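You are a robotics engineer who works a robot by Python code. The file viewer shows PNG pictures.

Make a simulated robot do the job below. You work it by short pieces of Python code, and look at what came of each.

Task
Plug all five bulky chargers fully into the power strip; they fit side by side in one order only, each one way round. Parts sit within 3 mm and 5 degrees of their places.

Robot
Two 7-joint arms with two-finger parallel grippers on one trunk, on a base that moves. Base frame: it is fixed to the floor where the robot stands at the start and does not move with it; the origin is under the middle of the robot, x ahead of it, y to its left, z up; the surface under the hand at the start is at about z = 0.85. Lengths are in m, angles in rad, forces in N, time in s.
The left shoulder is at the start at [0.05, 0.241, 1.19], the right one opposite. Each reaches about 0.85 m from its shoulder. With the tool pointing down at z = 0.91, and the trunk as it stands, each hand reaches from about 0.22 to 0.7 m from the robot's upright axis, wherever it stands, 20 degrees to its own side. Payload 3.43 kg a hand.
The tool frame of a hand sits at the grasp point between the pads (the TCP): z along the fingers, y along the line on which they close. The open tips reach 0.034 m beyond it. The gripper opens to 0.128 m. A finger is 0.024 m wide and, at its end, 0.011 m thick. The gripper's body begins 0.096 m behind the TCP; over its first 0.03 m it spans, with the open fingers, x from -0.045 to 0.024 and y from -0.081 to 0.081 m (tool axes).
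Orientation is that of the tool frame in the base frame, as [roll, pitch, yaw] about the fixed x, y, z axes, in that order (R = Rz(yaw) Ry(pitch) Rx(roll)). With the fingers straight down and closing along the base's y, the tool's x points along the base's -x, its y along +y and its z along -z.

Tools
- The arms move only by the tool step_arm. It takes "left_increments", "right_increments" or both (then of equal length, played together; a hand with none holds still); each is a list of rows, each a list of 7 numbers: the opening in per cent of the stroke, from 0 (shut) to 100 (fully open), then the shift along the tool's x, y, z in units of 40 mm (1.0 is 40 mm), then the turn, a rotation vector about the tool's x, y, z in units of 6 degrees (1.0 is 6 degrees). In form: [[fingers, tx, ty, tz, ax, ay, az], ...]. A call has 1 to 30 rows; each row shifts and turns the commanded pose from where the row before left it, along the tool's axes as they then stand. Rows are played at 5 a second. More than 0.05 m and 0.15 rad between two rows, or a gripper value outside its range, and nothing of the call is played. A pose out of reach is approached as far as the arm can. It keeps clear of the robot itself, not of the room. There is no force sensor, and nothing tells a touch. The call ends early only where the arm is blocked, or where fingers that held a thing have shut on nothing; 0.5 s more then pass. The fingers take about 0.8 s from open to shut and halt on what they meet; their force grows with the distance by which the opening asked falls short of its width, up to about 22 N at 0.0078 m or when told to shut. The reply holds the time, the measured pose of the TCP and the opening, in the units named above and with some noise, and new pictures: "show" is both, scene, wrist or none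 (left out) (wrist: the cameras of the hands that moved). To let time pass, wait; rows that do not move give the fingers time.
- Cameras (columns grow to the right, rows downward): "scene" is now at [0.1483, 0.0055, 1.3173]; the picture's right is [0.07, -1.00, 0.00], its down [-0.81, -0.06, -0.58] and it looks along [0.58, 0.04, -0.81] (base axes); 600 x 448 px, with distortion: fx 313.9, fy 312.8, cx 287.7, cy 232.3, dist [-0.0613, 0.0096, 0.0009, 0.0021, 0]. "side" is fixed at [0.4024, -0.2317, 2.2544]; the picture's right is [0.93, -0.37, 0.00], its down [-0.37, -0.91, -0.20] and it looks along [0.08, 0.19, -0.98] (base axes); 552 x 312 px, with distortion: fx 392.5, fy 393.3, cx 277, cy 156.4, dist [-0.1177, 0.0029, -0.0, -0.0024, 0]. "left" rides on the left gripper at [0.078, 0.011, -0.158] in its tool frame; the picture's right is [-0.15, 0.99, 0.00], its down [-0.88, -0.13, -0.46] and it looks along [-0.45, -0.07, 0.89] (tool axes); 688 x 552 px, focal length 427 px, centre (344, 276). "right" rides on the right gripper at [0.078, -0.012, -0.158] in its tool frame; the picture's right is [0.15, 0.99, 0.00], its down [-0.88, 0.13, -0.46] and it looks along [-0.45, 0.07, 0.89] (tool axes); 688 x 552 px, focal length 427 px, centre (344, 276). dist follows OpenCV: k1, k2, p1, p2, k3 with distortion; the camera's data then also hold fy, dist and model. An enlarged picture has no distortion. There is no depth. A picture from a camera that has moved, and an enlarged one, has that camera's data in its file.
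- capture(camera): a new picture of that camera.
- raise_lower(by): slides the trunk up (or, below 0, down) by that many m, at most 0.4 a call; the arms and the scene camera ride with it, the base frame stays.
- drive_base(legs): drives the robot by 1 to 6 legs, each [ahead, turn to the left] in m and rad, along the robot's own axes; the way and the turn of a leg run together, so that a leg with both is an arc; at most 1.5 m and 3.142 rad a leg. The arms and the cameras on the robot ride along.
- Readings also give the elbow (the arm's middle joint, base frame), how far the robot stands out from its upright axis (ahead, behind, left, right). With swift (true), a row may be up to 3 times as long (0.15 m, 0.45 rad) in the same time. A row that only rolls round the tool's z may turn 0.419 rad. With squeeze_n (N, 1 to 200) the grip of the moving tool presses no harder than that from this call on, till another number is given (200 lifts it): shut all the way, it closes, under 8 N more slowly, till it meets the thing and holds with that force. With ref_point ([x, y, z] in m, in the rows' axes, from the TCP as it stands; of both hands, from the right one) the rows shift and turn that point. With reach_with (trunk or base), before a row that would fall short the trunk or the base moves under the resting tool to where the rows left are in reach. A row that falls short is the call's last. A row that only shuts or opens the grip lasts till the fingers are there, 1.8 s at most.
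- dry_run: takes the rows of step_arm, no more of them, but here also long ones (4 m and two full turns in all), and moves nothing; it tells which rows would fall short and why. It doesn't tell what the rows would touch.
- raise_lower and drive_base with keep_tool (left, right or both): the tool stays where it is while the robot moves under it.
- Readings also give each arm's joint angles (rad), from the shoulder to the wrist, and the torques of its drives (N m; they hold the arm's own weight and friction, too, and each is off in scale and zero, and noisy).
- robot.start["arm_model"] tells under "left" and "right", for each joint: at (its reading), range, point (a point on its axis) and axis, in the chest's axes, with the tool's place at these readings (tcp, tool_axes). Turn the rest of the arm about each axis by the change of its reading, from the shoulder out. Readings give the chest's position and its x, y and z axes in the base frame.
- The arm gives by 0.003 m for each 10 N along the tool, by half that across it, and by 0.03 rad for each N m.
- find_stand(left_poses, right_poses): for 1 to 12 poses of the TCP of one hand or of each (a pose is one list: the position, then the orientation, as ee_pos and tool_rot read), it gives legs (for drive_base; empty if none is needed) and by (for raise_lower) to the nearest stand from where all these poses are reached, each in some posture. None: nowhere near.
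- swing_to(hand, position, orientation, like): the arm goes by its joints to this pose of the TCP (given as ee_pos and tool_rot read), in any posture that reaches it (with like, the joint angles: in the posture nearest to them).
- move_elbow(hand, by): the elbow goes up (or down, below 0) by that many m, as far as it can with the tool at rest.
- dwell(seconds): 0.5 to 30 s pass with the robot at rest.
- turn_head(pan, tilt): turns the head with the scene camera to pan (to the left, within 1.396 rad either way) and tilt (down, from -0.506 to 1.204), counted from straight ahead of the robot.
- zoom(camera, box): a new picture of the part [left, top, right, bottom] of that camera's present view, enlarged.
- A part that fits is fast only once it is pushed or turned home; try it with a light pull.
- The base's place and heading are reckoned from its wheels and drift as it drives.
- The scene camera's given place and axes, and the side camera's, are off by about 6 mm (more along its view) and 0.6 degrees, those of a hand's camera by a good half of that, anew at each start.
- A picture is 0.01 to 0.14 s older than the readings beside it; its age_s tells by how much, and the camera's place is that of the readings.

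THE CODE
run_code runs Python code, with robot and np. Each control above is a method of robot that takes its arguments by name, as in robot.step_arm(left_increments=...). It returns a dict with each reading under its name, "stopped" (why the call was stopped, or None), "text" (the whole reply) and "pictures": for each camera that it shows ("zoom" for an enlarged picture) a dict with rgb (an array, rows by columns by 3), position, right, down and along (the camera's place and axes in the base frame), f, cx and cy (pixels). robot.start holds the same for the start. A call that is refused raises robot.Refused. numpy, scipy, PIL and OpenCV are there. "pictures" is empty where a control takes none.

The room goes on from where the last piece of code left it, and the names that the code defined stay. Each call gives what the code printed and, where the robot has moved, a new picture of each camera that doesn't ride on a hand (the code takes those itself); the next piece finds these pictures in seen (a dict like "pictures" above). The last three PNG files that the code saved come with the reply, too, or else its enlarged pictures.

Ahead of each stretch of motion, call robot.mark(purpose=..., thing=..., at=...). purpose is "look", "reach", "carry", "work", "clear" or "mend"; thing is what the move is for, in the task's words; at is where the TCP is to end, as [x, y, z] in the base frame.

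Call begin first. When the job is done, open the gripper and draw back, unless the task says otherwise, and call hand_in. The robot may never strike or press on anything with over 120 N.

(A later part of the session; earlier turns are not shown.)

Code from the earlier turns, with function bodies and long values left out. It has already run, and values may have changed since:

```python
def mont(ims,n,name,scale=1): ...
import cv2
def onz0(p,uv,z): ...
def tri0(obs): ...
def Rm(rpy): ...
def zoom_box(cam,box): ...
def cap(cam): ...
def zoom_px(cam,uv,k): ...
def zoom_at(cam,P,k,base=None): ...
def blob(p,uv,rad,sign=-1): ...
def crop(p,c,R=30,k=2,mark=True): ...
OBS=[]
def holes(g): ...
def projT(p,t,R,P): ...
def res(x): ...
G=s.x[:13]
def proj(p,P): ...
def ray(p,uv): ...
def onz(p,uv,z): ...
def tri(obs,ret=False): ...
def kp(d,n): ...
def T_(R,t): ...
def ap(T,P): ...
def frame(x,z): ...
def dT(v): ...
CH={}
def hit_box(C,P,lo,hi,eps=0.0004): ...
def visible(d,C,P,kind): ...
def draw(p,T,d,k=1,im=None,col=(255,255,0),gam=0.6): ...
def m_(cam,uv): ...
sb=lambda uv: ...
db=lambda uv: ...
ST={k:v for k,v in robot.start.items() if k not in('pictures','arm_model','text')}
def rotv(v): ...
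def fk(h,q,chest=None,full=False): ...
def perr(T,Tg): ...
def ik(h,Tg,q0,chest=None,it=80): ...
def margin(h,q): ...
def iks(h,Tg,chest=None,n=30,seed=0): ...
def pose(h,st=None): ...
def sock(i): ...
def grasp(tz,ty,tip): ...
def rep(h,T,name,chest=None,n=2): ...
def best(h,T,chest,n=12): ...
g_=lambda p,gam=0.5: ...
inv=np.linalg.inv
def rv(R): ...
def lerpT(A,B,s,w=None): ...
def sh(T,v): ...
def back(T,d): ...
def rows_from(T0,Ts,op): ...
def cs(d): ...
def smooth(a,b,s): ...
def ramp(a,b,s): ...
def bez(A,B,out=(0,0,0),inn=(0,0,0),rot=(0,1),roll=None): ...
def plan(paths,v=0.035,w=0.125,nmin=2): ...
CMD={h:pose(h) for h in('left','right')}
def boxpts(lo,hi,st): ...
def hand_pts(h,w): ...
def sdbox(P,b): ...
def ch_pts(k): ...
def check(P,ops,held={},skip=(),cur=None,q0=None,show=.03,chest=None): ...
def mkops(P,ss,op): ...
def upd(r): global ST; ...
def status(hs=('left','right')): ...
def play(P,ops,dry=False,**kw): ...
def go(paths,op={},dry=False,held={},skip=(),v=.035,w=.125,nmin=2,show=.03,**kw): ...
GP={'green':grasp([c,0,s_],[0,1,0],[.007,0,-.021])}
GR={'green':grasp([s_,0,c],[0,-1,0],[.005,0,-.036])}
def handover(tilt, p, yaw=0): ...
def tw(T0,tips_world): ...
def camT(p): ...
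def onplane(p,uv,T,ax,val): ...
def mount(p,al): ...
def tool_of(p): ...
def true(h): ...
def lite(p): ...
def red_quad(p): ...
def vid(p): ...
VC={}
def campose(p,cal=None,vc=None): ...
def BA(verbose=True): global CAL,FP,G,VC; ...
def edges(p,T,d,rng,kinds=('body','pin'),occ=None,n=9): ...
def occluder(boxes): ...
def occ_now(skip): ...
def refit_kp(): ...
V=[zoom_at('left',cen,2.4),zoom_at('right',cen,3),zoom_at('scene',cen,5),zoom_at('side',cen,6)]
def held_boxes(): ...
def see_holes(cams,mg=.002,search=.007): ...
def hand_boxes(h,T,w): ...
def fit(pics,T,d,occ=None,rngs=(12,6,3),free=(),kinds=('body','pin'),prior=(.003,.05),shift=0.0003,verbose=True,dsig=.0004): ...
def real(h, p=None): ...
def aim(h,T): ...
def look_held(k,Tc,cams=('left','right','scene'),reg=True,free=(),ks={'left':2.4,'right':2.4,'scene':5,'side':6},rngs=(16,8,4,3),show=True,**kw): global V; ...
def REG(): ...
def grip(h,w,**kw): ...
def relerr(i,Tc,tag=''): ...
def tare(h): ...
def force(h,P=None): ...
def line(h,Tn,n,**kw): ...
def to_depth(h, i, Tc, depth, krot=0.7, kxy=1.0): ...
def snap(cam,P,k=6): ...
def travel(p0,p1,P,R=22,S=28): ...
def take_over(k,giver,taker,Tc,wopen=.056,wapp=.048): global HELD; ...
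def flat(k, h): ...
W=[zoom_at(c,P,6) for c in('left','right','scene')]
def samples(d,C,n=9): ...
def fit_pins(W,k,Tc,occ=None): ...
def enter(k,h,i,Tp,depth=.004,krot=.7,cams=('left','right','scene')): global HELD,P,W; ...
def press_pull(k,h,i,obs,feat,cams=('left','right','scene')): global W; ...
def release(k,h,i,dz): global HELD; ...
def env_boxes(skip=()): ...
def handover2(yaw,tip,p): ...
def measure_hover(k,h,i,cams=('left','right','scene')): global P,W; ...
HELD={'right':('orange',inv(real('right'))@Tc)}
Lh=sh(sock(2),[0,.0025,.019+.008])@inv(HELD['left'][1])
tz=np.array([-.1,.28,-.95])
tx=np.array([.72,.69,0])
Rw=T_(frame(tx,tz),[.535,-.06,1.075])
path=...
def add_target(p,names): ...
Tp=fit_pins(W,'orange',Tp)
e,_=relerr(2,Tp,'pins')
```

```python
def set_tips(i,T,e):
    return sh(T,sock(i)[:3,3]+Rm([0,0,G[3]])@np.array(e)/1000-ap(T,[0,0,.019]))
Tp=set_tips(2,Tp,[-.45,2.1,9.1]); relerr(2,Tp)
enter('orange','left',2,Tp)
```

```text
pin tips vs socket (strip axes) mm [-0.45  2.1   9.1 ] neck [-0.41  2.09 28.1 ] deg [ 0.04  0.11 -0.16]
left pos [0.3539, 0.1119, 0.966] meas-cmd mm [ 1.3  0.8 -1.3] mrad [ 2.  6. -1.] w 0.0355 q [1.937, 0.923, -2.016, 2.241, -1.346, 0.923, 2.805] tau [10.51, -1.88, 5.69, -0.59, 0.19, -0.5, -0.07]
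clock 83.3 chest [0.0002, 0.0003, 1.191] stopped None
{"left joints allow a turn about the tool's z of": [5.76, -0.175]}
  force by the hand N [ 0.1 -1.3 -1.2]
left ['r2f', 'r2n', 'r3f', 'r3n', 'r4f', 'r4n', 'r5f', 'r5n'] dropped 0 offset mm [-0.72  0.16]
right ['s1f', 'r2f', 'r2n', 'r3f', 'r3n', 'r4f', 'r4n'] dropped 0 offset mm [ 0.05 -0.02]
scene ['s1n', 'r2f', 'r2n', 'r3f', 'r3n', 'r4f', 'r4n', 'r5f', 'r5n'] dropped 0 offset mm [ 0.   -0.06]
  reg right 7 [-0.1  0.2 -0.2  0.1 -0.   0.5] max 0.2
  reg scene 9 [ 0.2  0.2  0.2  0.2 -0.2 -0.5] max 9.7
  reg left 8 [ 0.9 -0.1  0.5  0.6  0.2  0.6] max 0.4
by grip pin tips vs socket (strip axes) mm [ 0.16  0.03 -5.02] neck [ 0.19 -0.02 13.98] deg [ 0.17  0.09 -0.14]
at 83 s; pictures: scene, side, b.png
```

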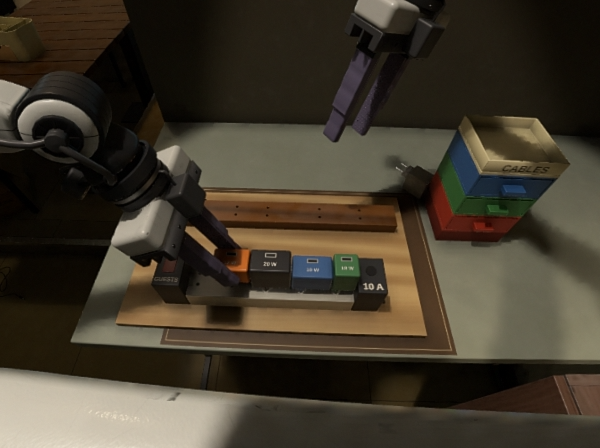

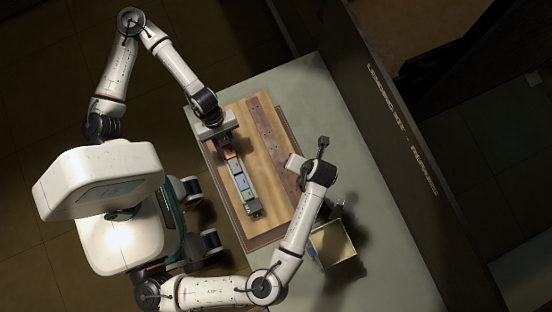

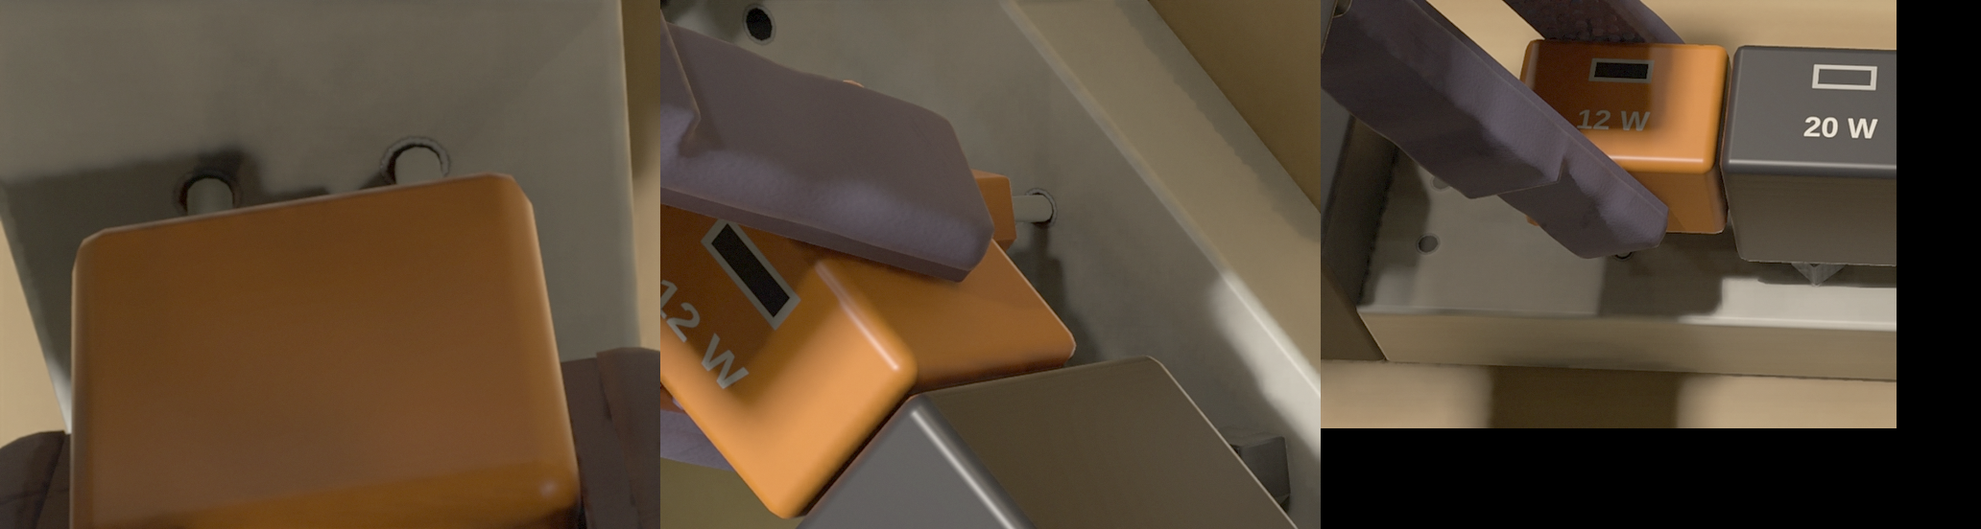

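```python
press_pull('orange','left',2,'right',ap(sock(2),[.029,-.016,-.046]))
```

```text
left pos [0.3518, 0.112, 0.9512] meas-cmd mm [-0.8  0.9  4.9] mrad [ 2.  1. -1.] w 0.0355 q [1.906, 0.918, -2.035, 2.238, -1.393, 0.895, 2.813] tau [6.38, -2.17, 2.62, -0.09, -0.41, -0.5, -0.08]
clock 84.9 chest [-0.0013, 0.0004, 1.1907] stopped None
{"left joints allow a turn about the tool's z of": [5.76, -0.175]}
  force by the hand N [  2.1  -6.5 -15.4]
left ['r2f', 'r2n', 'r3f', 'r3n', 'r4f', 'r4n'] dropped 0 offset mm [0.91 0.23]
right ['s1f', 'r2f', 'r2n', 'r3f', 'r3n', 'r4f', 'r4n'] dropped 0 offset mm [-0.05 -0.44]
scene ['r2f', 'r2n', 'r3f', 'r3n', 'r4f', 'r4n', 'r5f', 'r5n'] dropped 1 offset mm [-0.07  0.06]
  reg left 6 [-0.1  0.   0.9  1.3 -0.7 -0.6] max 0.1
  reg scene 8 [ 0.  -0.   0.   0.   0.   0.2] max 0.4
  reg right 7 [-0.5  0.2  0.3 -0.3  1.   0.8] max 0.4
by grip pin tips vs socket (strip axes) mm [  0.18  -0.06 -19.26] neck [ 0.19 -0.11 -0.26] deg [ 0.15  0.02 -0.13]
left pos [0.3518, 0.1119, 0.9512] meas-cmd mm [-0.8  0.8 -2.8] mrad [ 2.  1. -0.] w 0.0355 q [1.906, 0.918, -2.033, 2.243, -1.395, 0.899, 2.819] tau [11.84, -2.02, 7.16, -0.05, 0.44, -1.12, 0.07]
clock 85.8 chest [0.0003, -0.0006, 1.1894] stopped None
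{"left joints allow a turn about the tool's z of": [5.76, -0.175]}
  force by the hand N [-0.5 -2.   3.3]
right ['s1f', 'r2f', 'r2n', 'r3f', 'r3n', 'r4f', 'r4n'] dropped 0 offset mm [ 0.83 -1.38]
  reg right 7 [-1.1  0.4  1.  -1.4 -0.3  1. ] max 0.4
travel under pull (0.14, array([-0.8, -0.2]), 0.998) hand rose mm 0.0
at 86 s; pictures: scene, side, b.png, a.png
```

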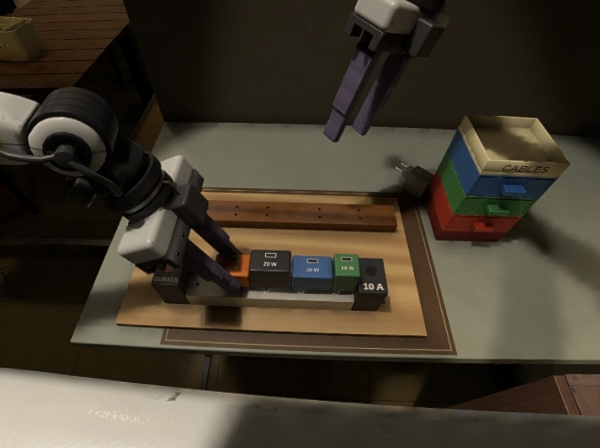

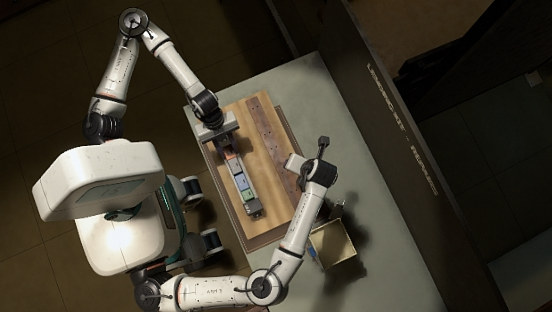

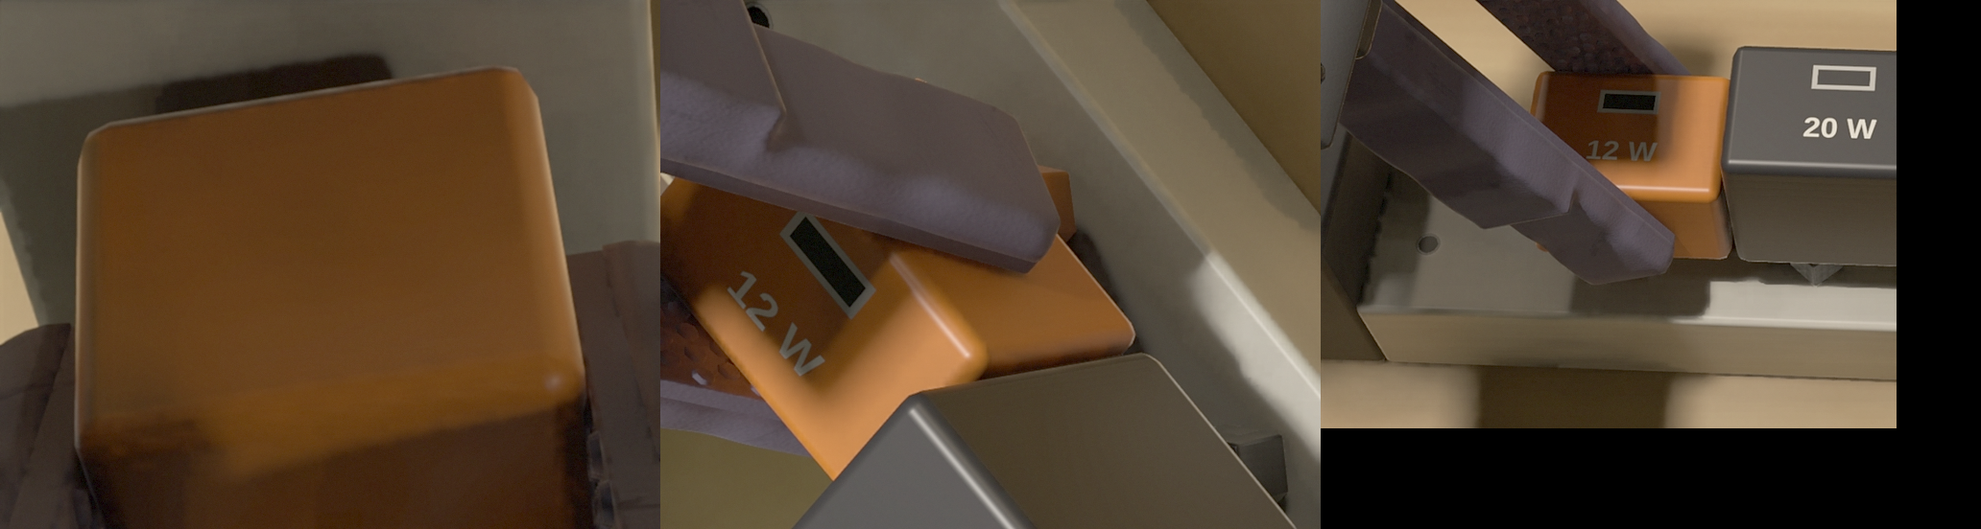

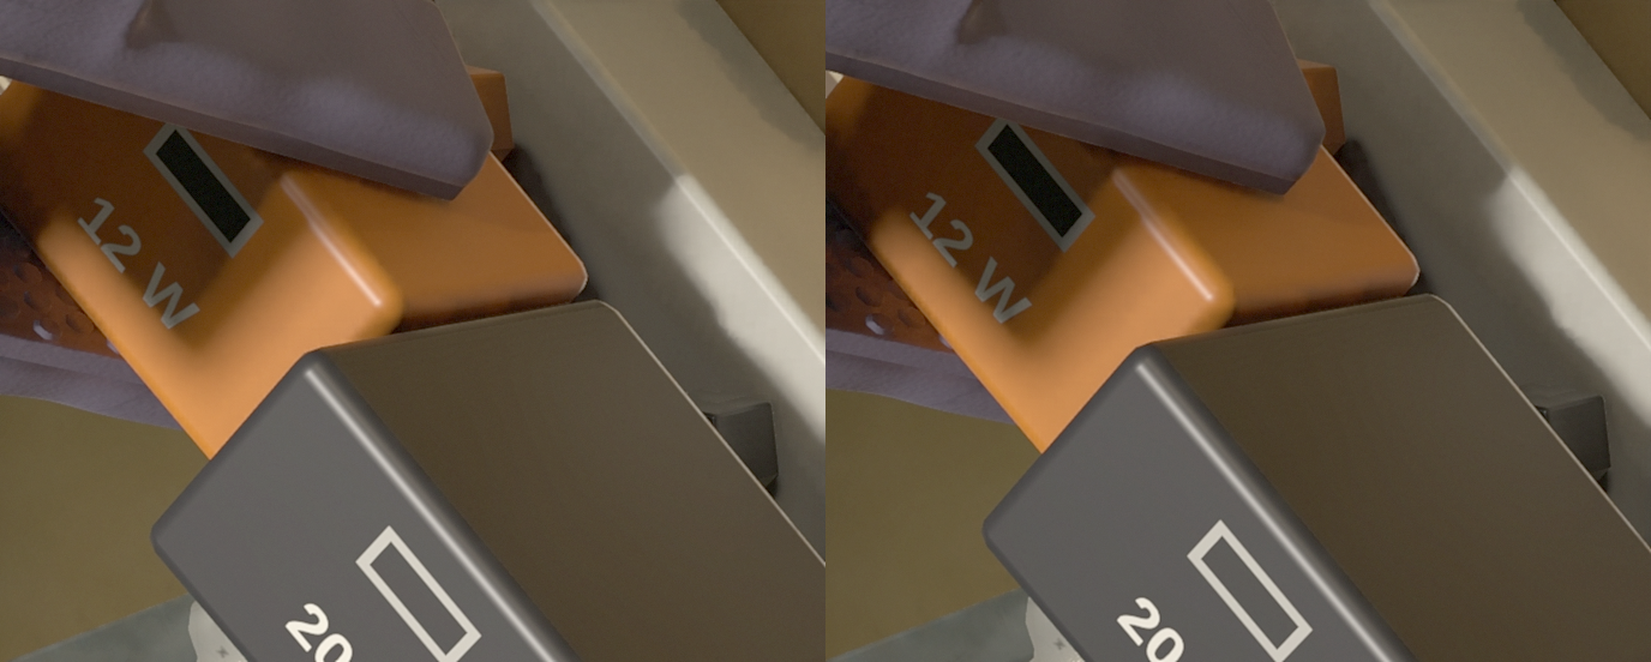

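```python
release('orange','left',2,.0013)
Tw,dw=look_held('white',CH['white']['T'],cams=('right','scene','side'),shift=[.0007,.0003,.0003],free=(0,1,2,3)); print(Tw,(Tw-CH['white']['T'])[:3,3])
def wire(im,p,T,lo,hi,k,col):
    for ax in range(3):
        i,j=[q for q in range(3) if q!=ax]
        for a in(lo,hi):
            for b in(lo,hi):
                P0=np.zeros(3);P0[i]=a[i];P0[j]=b[j];P1=P0.copy();P0[ax]=lo[ax];P1[ax]=hi[ax]
                u=(proj(p,ap(T,[P0,P1]))+.5)*k; cv2.line(im,tuple(int(x) for x in u[0]),tuple(int(x) for x in u[1]),col,1,cv2.LINE_AA)
def handpic(cam,h,zk,k=1.5,at=(-.01,0,-.16)):
    T=real(h); p=zoom_at(cam,ap(T,at),zk); im=cv2.resize(g_(p,.5),None,fx=k,fy=k,interpolation=cv2.INTER_CUBIC)
    wire(im,p,T,[-.047,-.04,-.165],[0,.04,-.096],k,(255,255,0))
    for z in(-.17,-.2):
        u=(proj(p,ap(T,[[.046*np.cos(a),.046*np.sin(a),z] for a in np.linspace(0,2*np.pi,40)]))+.5)*k; cv2.polylines(im,[u.astype(np.int32)],True,(0,255,255),1,cv2.LINE_AA)
    wire(im,p,*env_boxes()['drawers'],k,(255,0,255))
    return im
mont([handpic('scene','left',2.4),handpic('side','left',6),handpic('right','left',2,1.3),g_(cap('right'),.5)],2,'b.png')
```

```text
left pos [0.3538, 0.1108, 0.9522] meas-cmd mm [ 1.2 -0.3 -0.5] mrad [-5.  1. -0.] w 0.0561 q [1.902, 0.922, -2.032, 2.239, -1.393, 0.892, 2.813] tau [9.9, -0.75, 5.09, -0.18, 0.1, -0.41, -0.06]
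clock 86.7 chest [-0.0, -0.0006, 1.1897] stopped None
{"left joints allow a turn about the tool's z of": [5.76, -0.175]}
  force by the hand N [ 0.  -0.9 -2.2]
right ['r2f', 'r2n', 'r3f', 'r3n', 'r4f', 'r4n'] dropped 0 offset mm [ 0.8 -1.4]
scene ['r2f', 'r2n', 'r3f', 'r3n', 'r4f', 'r4n', 'r5f', 'r5n'] dropped 0 offset mm [-0.05  0.  ]
  reg right 6 [-0.6  0.3  0.9 -1.9 -1.4  0.8] max 0.3
  reg scene 8 [ 0.  -0.  -0.1  0.   0.   0.3] max 0.5
  fit [('right', 71, 0.18, [-0.3, -0.5, 0.0]), ('scene', 71, 0.28, [-0.1, -0.1, -0.0]), ('side', 73, 0.1, [0.2, 0.2, 0.0])] dims [-13.48  31.43  36.18  45.17  12.    19.     3.  ]
[[-0.0015 -0.7166  0.6974  0.6397]
 [-0.0096  0.6974  0.7166 -0.2059]
 [-1.     -0.0056 -0.0079  0.883 ]
 [ 0.      0.      0.      1.    ]] [ 0.0012 -0.     -0.0009]
at 87 s; pictures: scene, side, a.png, b.png
```

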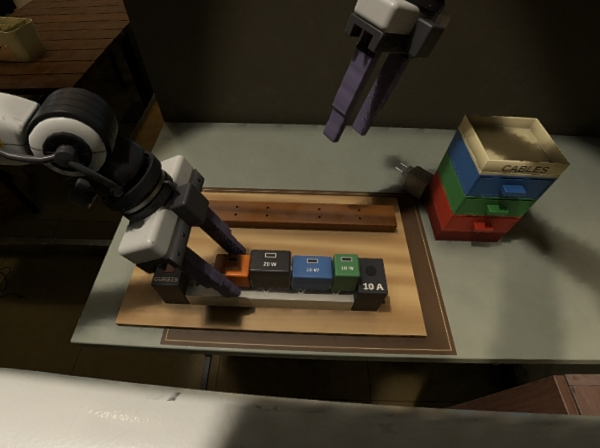

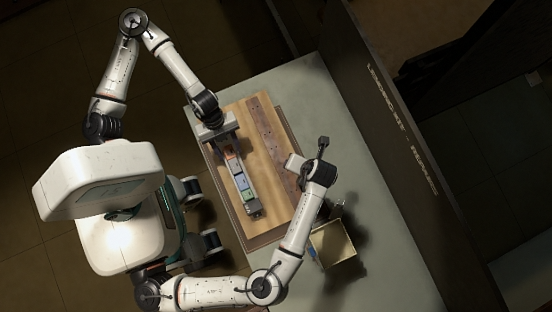

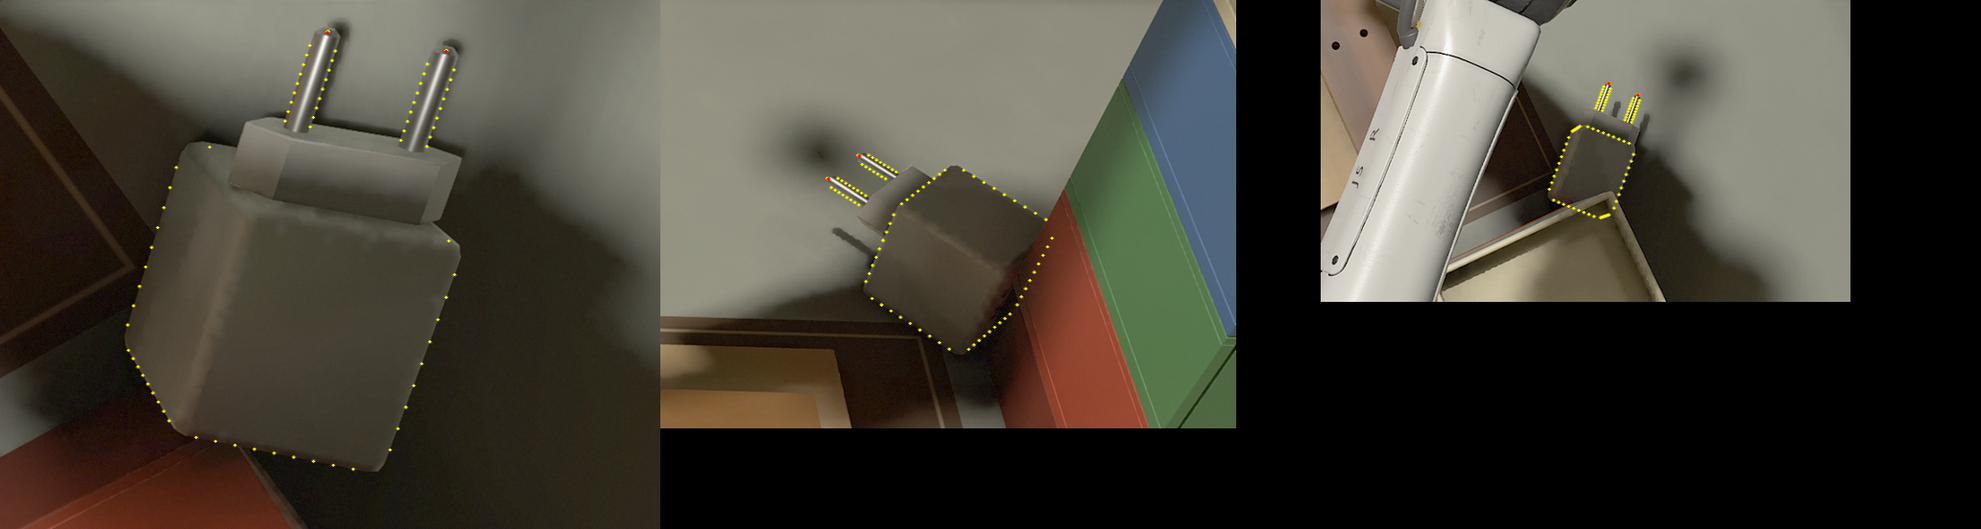

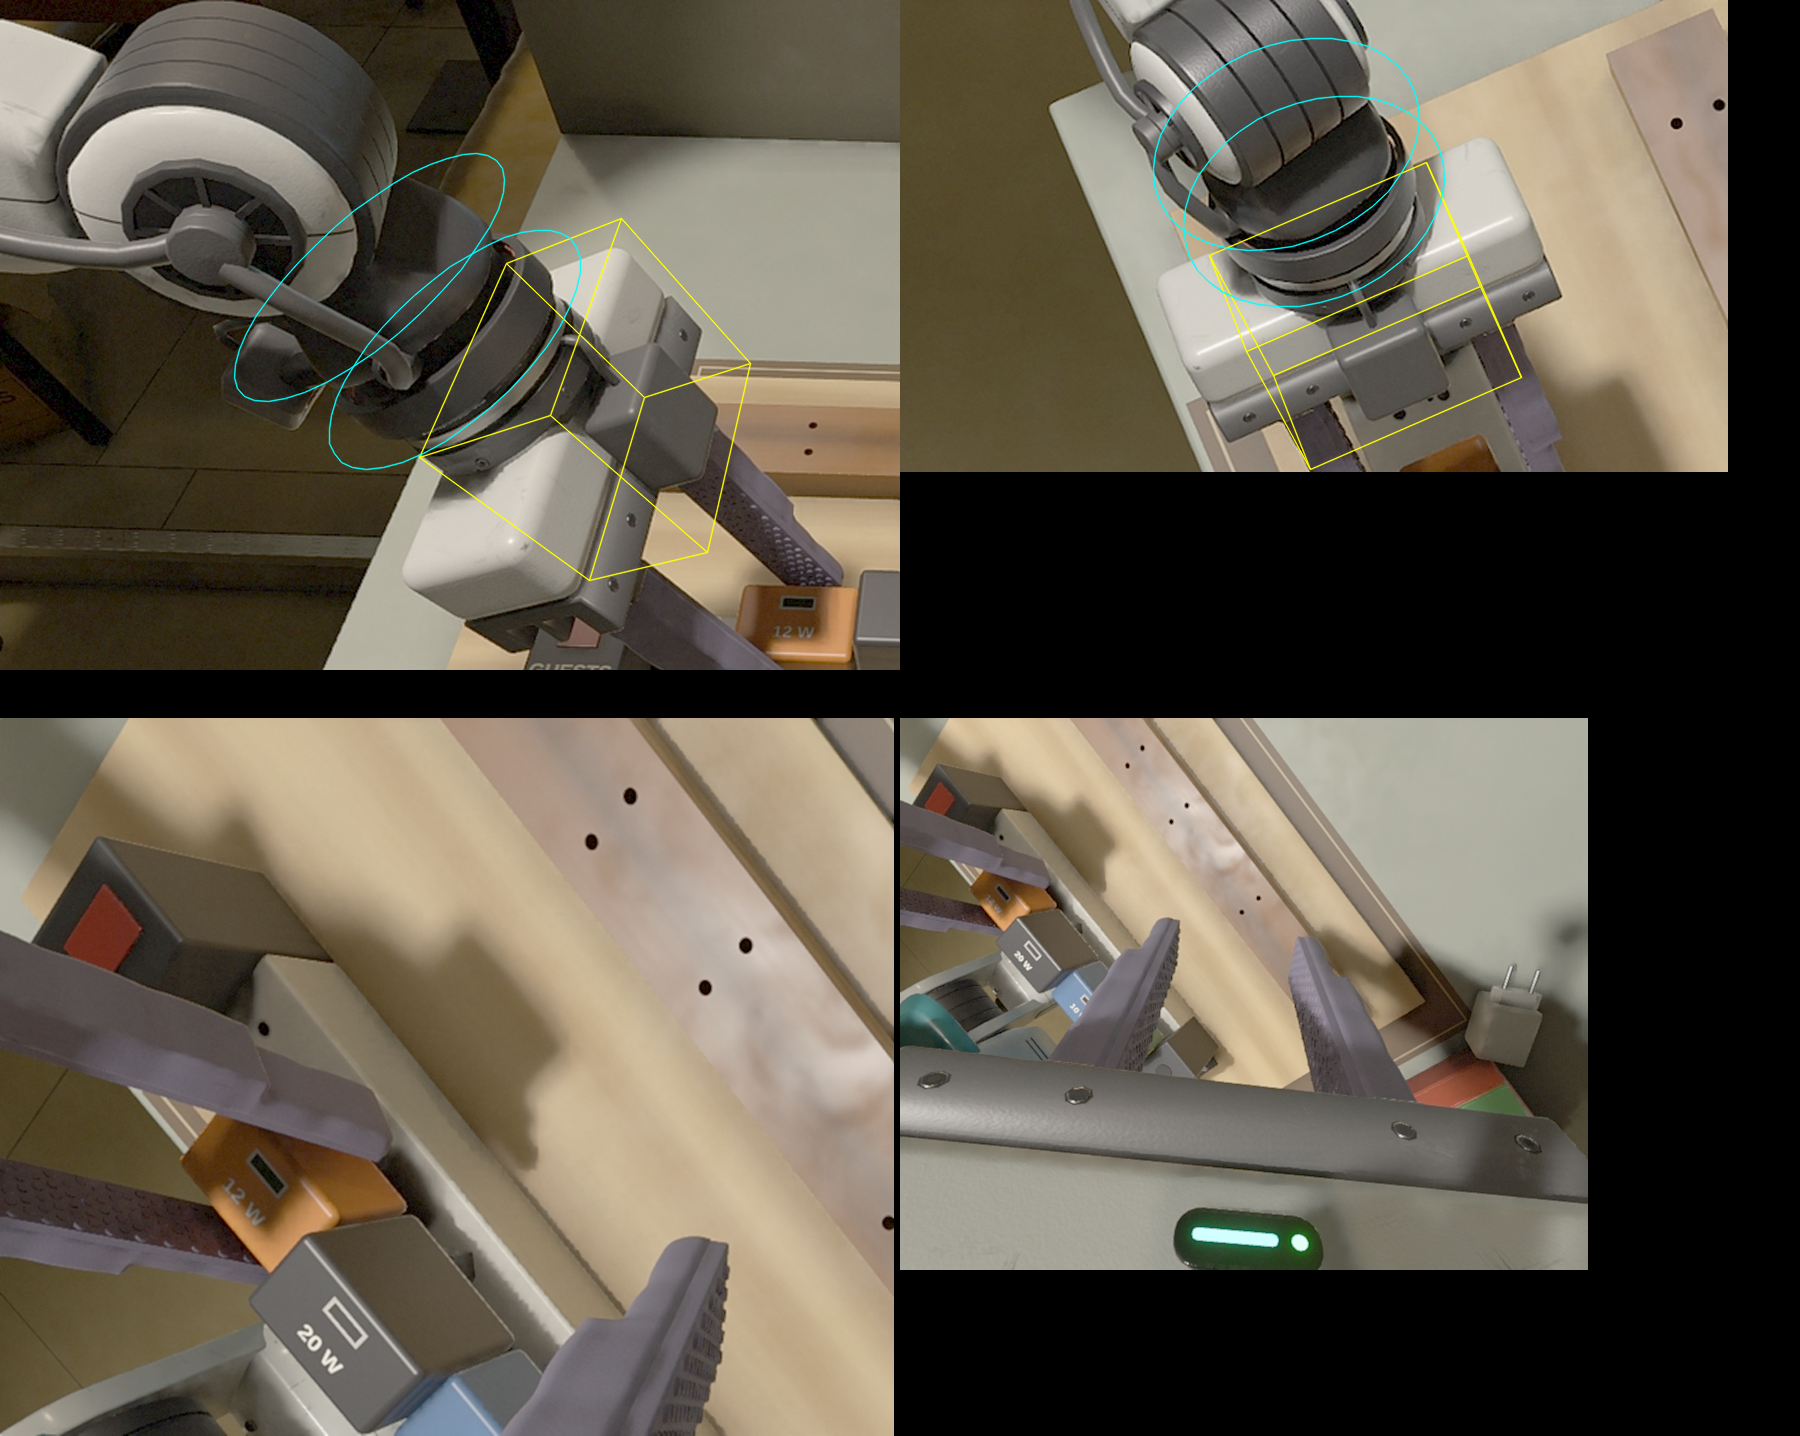

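```python
def hand_pts(h,w):
    sg=1 if h=='left' else -1
    f=np.r_[boxpts([-.012,w/2,-.03],[.012,w/2+.013,.034],.004),boxpts([-.013,w/2,-.096],[.013,w/2+.02,.002],.006)]
    ang=np.linspace(0,2*np.pi,32,endpoint=False)
    return {'finger':np.r_[f,f*[1,-1,1]],'body':np.r_[boxpts([-.025,-.082,-.145],[.025,.082,-.096],.007),boxpts([-.046,-.017,-.14],[0,.017,-.102],.004),[[.043*np.cos(a),.043*np.sin(a),z] for a in ang for z in np.linspace(-.285,-.14,14)]],
            'cam':boxpts([.04,sg*.012-.022,-.195],[.11,sg*.012+.022,-.145],.012)}
CH['white']={'T':T_(frame([0,0,-1],Tw[:3,2]*[1,1,0]),Tw[:3,3]),'d':dw}
c,s_=cs(-7.5); GP['white']=grasp([c,0,s_],[0,-1,0],[.008,0,-.0185])
c,s_=cs(20); GR['white']=grasp([s_,0,c],[0,-1,0],[.005,0,-.0365])
Tpick=CH['white']['T']@GP['white']; pre=sh(Tpick,[0,0.001,.045])
Th=handover(55,[.46,.04,1.015],np.radians(222)); Rg=Th@GP['white']; Lt=Th@GR['white']; Lp=back(Lt,.06)
path={'right':bez(CMD['right'],pre,out=[.03,0,-.02],inn=[-.003,.04,.05],rot=(0,.7)),'left':bez(CMD['left'],Lp,out=-.10*CMD['left'][:3,2]+[0,-.015,0],rot=(.2,1))}
go(path,dry=True,show=.05,w=.14)
fR=bez(Tpick,Rg,out=[-.003,.04,.10],inn=[.05,-.05,0.0],rot=(.2,1)); P_,ss=plan({'right':fR},w=.14); n=len(ss)
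qR=ik('right',Tpick,[1.54,.13,-1.77,.44,-1.48,1.57,-.49])[0]; qL=np.array(ST['left_joint angles'])
for s in np.linspace(0,1,20): qL=ik('left',path['left'](s),qL)[0]
check({'right':[pre,Tpick]},{'right':[.055]*2},cur={'left':Lp,'right':pre},q0={'left':qL,'right':qR},show=.05)
q=check(P_,{'right':[.036]*n},held={'right':('white',inv(GP['white']))},cur={'left':Lp,'right':Tpick},q0={'left':qL,'right':qR},show=.05); print(q)
check({'right':[Rg],'left':[Lt]},{'right':[.0355],'left':[.0355]},skip=['white'],q0=q,show=.08)
Lh=sh(sock(1),[0,0,.045])@GR['white']; fL=bez(Lt,Lh,inn=[0,0,.06],rot=(.2,.9))
S_=np.linspace(.2,1,5)
print(robot.dry_run(right_increments=rows_from(CMD['right'],[path['right'](s) for s in S_]+[Tpick]+[fR(s) for s in np.linspace(.1,1,10)],.05))['text'])
print(robot.dry_run(left_increments=rows_from(CMD['left'],[path['left'](s) for s in S_]+[Lt]+[fL(s) for s in S_]+[sock(1)@GR['white']],.05))['text'])
```

```text
rows 22 | left finger-orange 10@0; right body-drawers 17@21; left finger-black 20@0; right finger-white 24@21; left finger-strip 30@0; right finger-drawers 37@21
  q {'right': array([ 1.66,  0.12, -2.02,  0.45, -1.2 ,  1.58, -0.51]), 'left': array([ 2.08,  0.99, -1.69,  2.3 , -1.45,  1.08,  0.53])}
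  dry: every row is in reach
  rows 2 | right finger-white 9@1; right body-drawers 12@1; right finger-board 21@1; right finger-table 21@1; right finger-drawers 36@1
  rows 17 | right load-drawers 5@0; right load-table 12@0; right body-drawers 15@0; right load-board 31@1; right finger-table 33@0; right finger-board 34@0; right finger-drawers 36@0; Lfinger-Rload 36@16; right load-rack 45@3
{'left': array([ 2.0787,  0.9891, -1.6835,  2.2967, -1.4511,  1.0814,  0.5319]), 'right': array([ 1.5917,  0.2283, -1.5069,  1.0782, -0.8494,  1.5437,  1.7044])}
  rows 1 | Lfinger-Rfinger 4@0; left finger-black 71@0; right finger-black 74@0
every row is in reach
every row is in reach
at 87 s; pictures: scene, side
```

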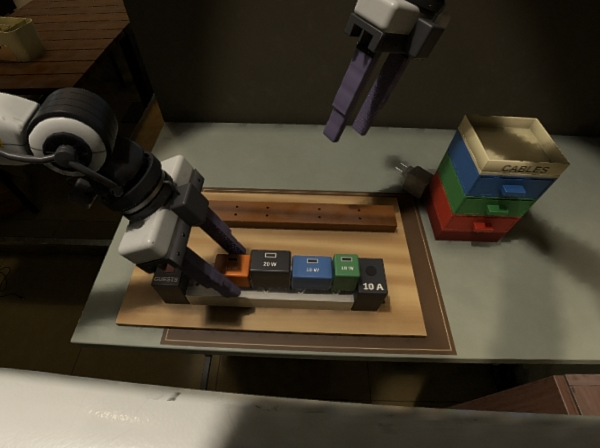

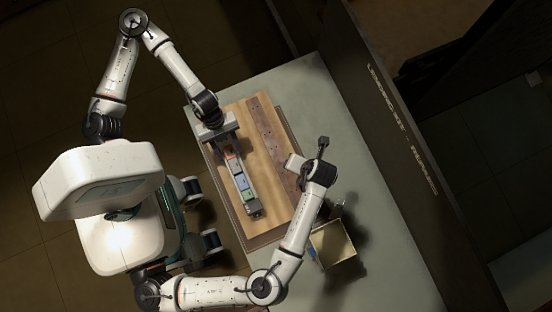

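```python
robot.mark(purpose='reach',thing='white charger',at=Tpick[:3,3].tolist())
r=go(path,w=.14)
Tw,_=look_held('white',CH['white']['T'],cams=('right','scene','left'),shift=[.001,.0003,.0007]); print(Tw,(Tw-CH['white']['T'])[:3,3])
mont([handpic('scene','right',3.2,at=(-.03,0,-.09)),handpic('side','right',6,at=(-.03,0,-.09)),handpic('left','right',2,1.3,at=(-.03,0,-.09)),g_(cap('right'),.5)],2,'b.png')
```

```text
right pos [0.6287, -0.2143, 0.9547] meas-cmd mm [-1.2  0.7  1. ] mrad [ 0.  3. -4.] w 0.0552 q [1.663, 0.134, -1.995, 0.478, -1.222, 1.585, -0.489] tau [16.98, -0.2, 2.3, -2.86, 0.01, 0.06, -0.01]
left pos [0.4012, 0.1036, 1.1091] meas-cmd mm [-0.8 -0.8  0.3] mrad [-0.  3.  1.] w 0.0561 q [2.072, 0.983, -1.676, 2.293, -1.454, 1.084, 0.539] tau [9.25, -1.55, 5.1, -2.73, -0.27, -0.5, 0.03]
clock 91.7 chest [0.0008, 0.0005, 1.19] stopped None
{"left joints allow a turn about the tool's z of": [3.491, -2.443], "right joints allow a turn about the tool's z of": [3.491, -2.443]}
right ['r5f', 'r5n'] dropped 0 offset mm [ 0.3  -1.67]
scene ['s1f', 'r1f', 's1n', 'r1n', 'r2f', 'r2n', 'r3f', 'r3n', 'r4f', 'r4n', 'r5f', 'r5n'] dropped 0 offset mm [-0.   -0.02]
left ['r3f', 'r3n', 'r4f', 'r4n', 'r5f', 'r5n'] dropped 0 offset mm [-0.12  1.74]
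  reg right 2 [-0.6  1.   0.5 -1.6 -0.1 -1. ] max 0.7
  reg scene 12 [ 0.1 -0.   0.  -0.  -0.1  0.1] max 1.6
  reg left 6 [ 0.1 -0.8  0.2  2.2 -0.   0.5] max 0.2
  fit [('right', 67, 0.22, [0.1, -0.5, 0.5]), ('scene', 49, 0.31, [-0.0, 0.0, -0.0]), ('left', 0, None, [0.0, 0.0, 0.0])] dims [-13.48  31.43  36.18  45.17  12.    19.     3.  ]
[[-0.0061 -0.7187  0.6953  0.64  ]
 [-0.0155  0.6953  0.7185 -0.2062]
 [-0.9999 -0.0064 -0.0154  0.8829]
 [ 0.      0.      0.      1.    ]] [ 0.0002 -0.0003 -0.0001]
at 92 s; pictures: scene, side, a.png, b.png
```

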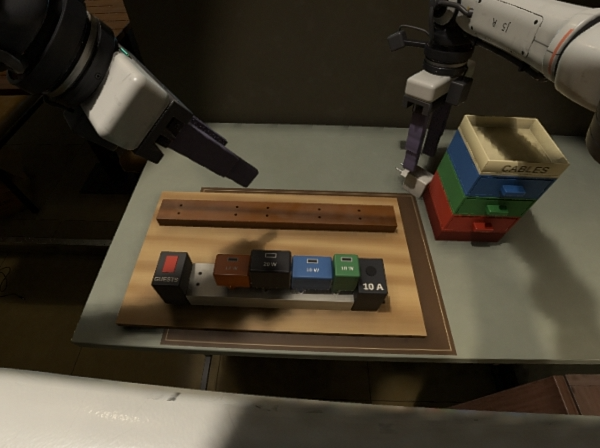

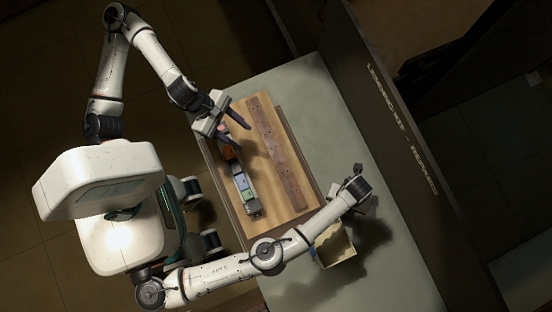

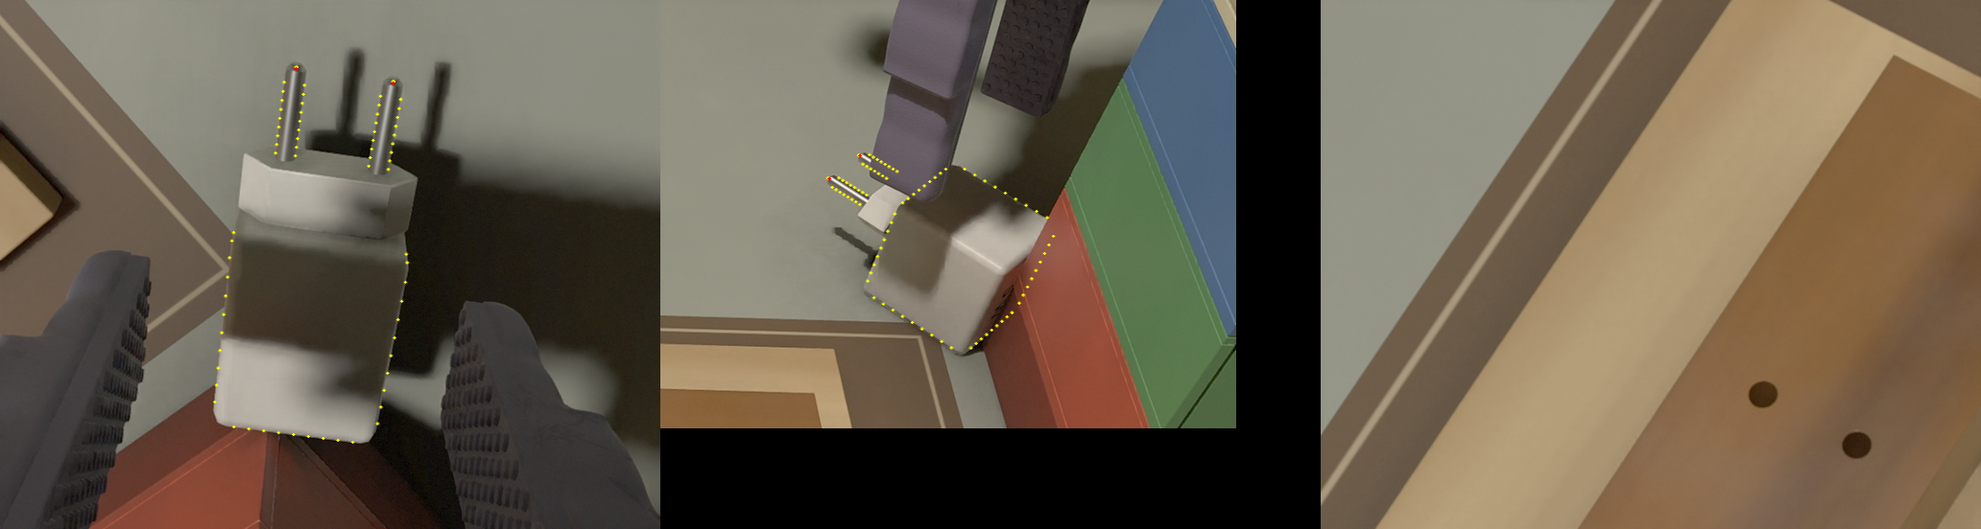

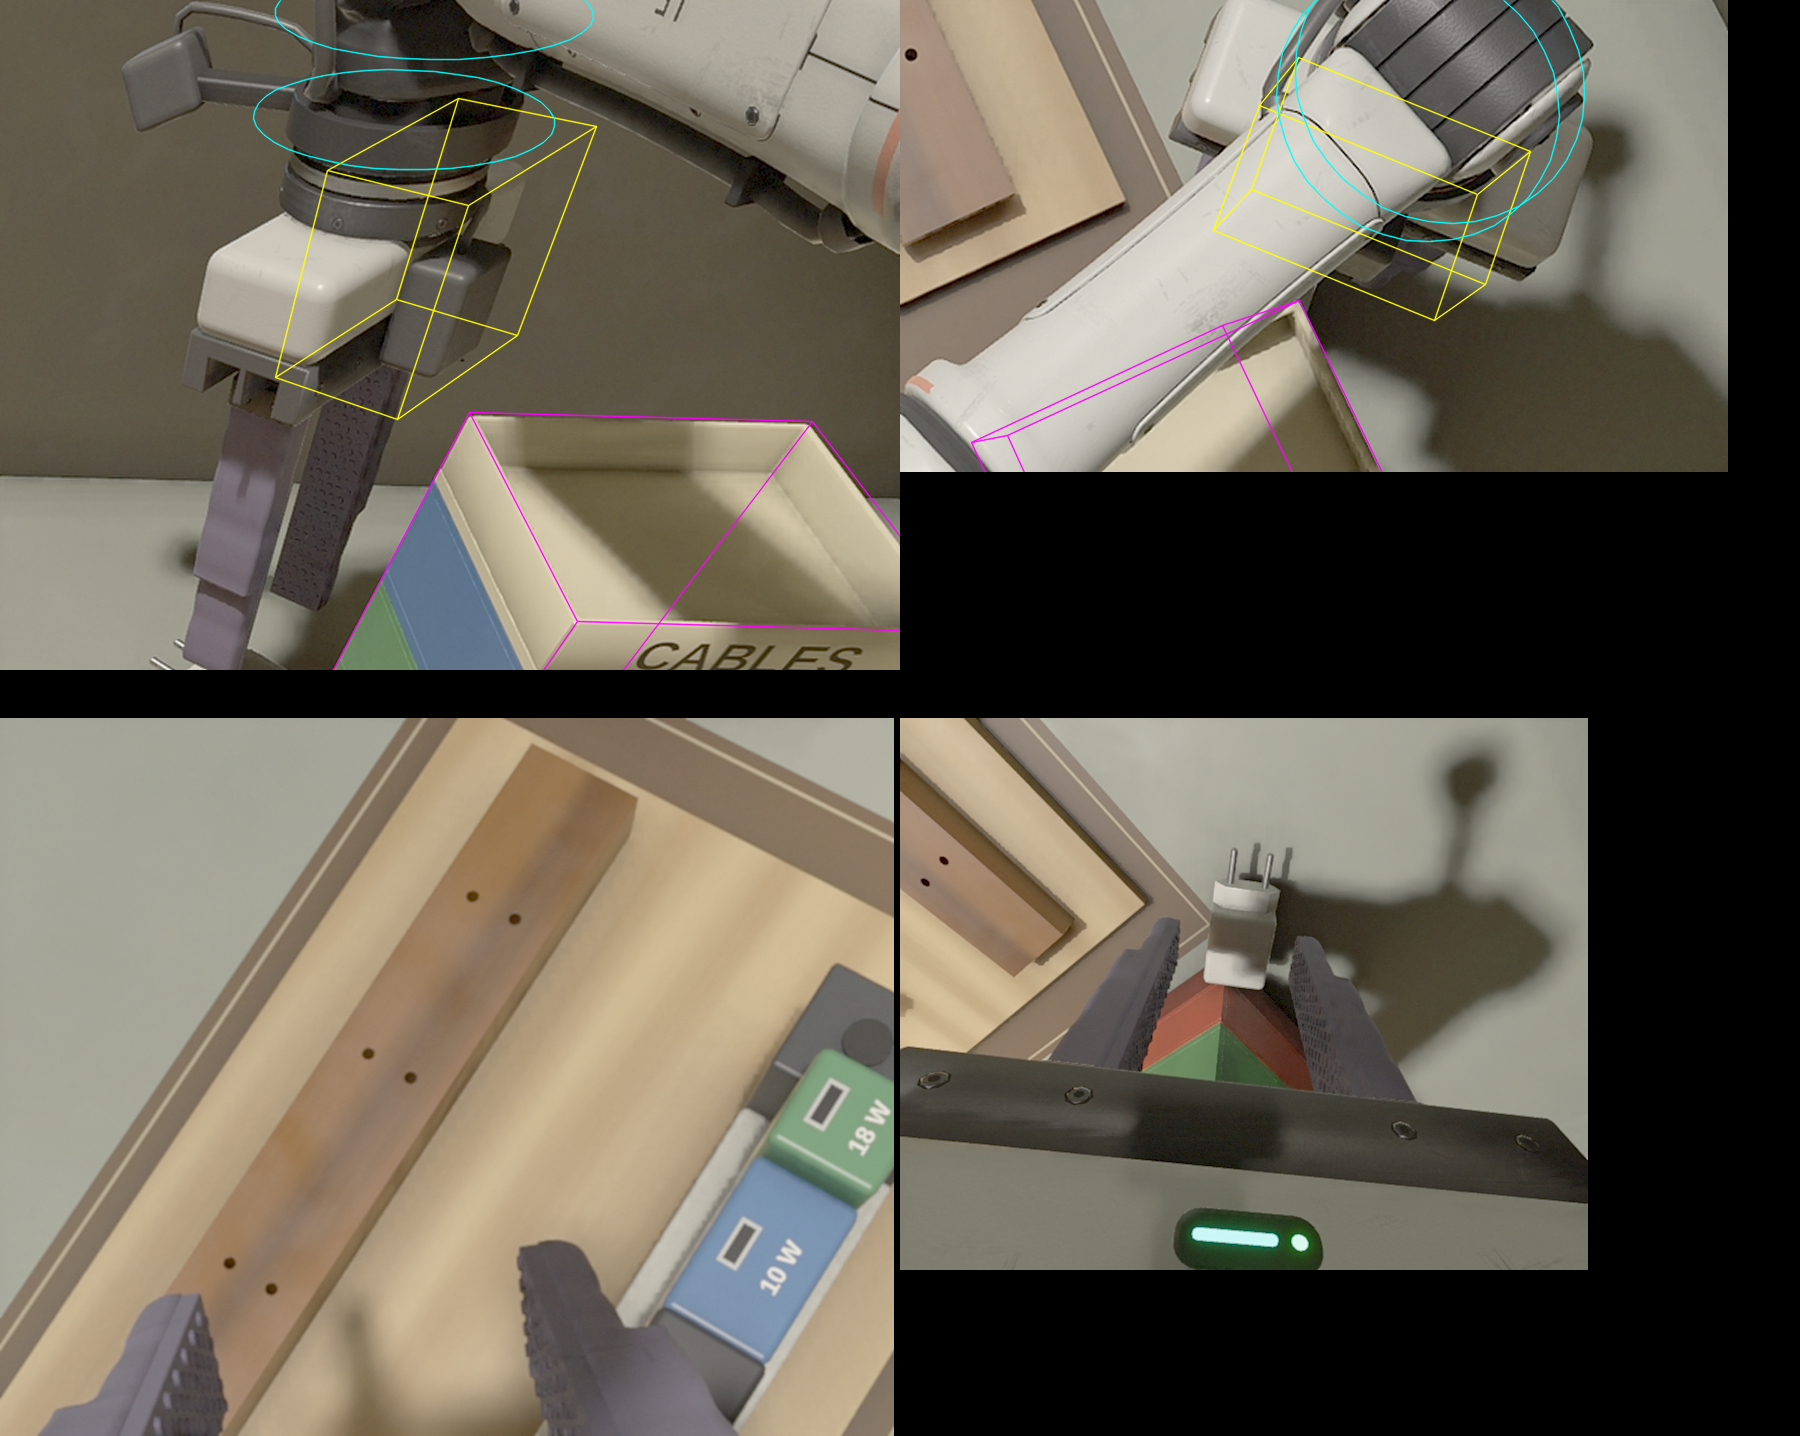

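```python
CH['white']['T']=T_(frame([0,0,-1],Tw[:3,2]*[1,1,0]),Tw[:3,3]); Tpick=CH['white']['T']@GP['white']
r=go({'right':bez(CMD['right'],aim('right',Tpick))},{'right':(.05,.3,1)},v=.015)
Tw2,_=look_held('white',Tw,cams=('right','scene'),shift=[.001,.0003])
Tl,_,_=fit(V[:1],Tw2,dw,occ_now(['white']),rngs=(14,6,3),prior=(.002,.005),shift=1e-5)
e=perr(GP['white'],inv(Tl)@real('right'))*1000; print('grip error',e.round(1),'moved',(Tw2-Tw)[:3,3]*1000)
if np.abs(e[:3]).max()<2.5 and np.abs((Tw2-Tw)[:3,3]).max()<.001 and not ST['stopped']:
    r=grip('right',0); HELD={'right':('white',inv(GP['white']))}
    path={'right':bez(CMD['right'],Rg,out=[-.002,.04,.10],inn=[.05,-.05,0.0],rot=(.2,1))}
    go(path,dry=True,held=HELD,show=.04,w=.14)
```

```text
right pos [0.6291, -0.2173, 0.9061] meas-cmd mm [-2.5 -0.9 -0. ] mrad [ 3. -2. -1.] w 0.049 q [1.58, 0.124, -2.0, 0.445, -1.241, 1.51, -0.511] tau [16.92, 0.05, 2.15, -2.7, 0.01, 0.19, 0.0]
clock 93.6 chest [0.0009, 0.0006, 1.19] stopped None
{"right joints allow a turn about the tool's z of": [3.491, -2.443]}
scene ['s1f', 'r1f', 's1n', 'r1n', 'r2f', 'r2n', 'r3f', 'r3n', 'r4f', 'r4n', 'r5f', 'r5n'] dropped 0 offset mm [0.02 0.04]
  reg scene 12 [ 0.  -0.   0.   0.  -0.1  0.1] max 1.1
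  fit [('right', 67, 0.24, [-0.4, 0.3, -0.5]), ('scene', 27, 0.41, [0.0, -0.0, 0.0])] dims [-13.48  31.43  36.18  45.17  12.    19.     3.  ]
  fit [('right', 67, 0.26, [-0.0, 0.0, -0.0])] dims [-13.48  31.43  36.18  45.17  12.    19.     3.  ]
grip error [  0.5   0.1  -1.4  -6.7 -25.1  -5.7] moved [-0.5229  0.1092  0.2177]
right pos [0.6286, -0.2163, 0.9068] meas-cmd mm [-3.   0.1  0.7] mrad [ 3. -2. -1.] w 0.0354 q [1.578, 0.119, -1.998, 0.436, -1.241, 1.511, -0.515] tau [17.53, 0.84, 2.36, -2.73, 0.02, 0.09, -0.03]
clock 94.6 chest [0.0008, 0.0005, 1.19] stopped None
{"right joints allow a turn about the tool's z of": [3.491, -2.443]}
  rows 17 | right load-drawers 6@0; right load-table 9@0; right body-drawers 16@0; right load-board 30@1; right finger-table 31@0; right finger-board 33@0; right finger-drawers 35@0; Lfinger-Rload 36@16
  q {'right': array([ 1.75,  0.22, -1.81,  1.09, -0.57,  1.44,  1.58])}
  dry: every row is in reach
at 95 s; pictures: scene, side, a.png
```

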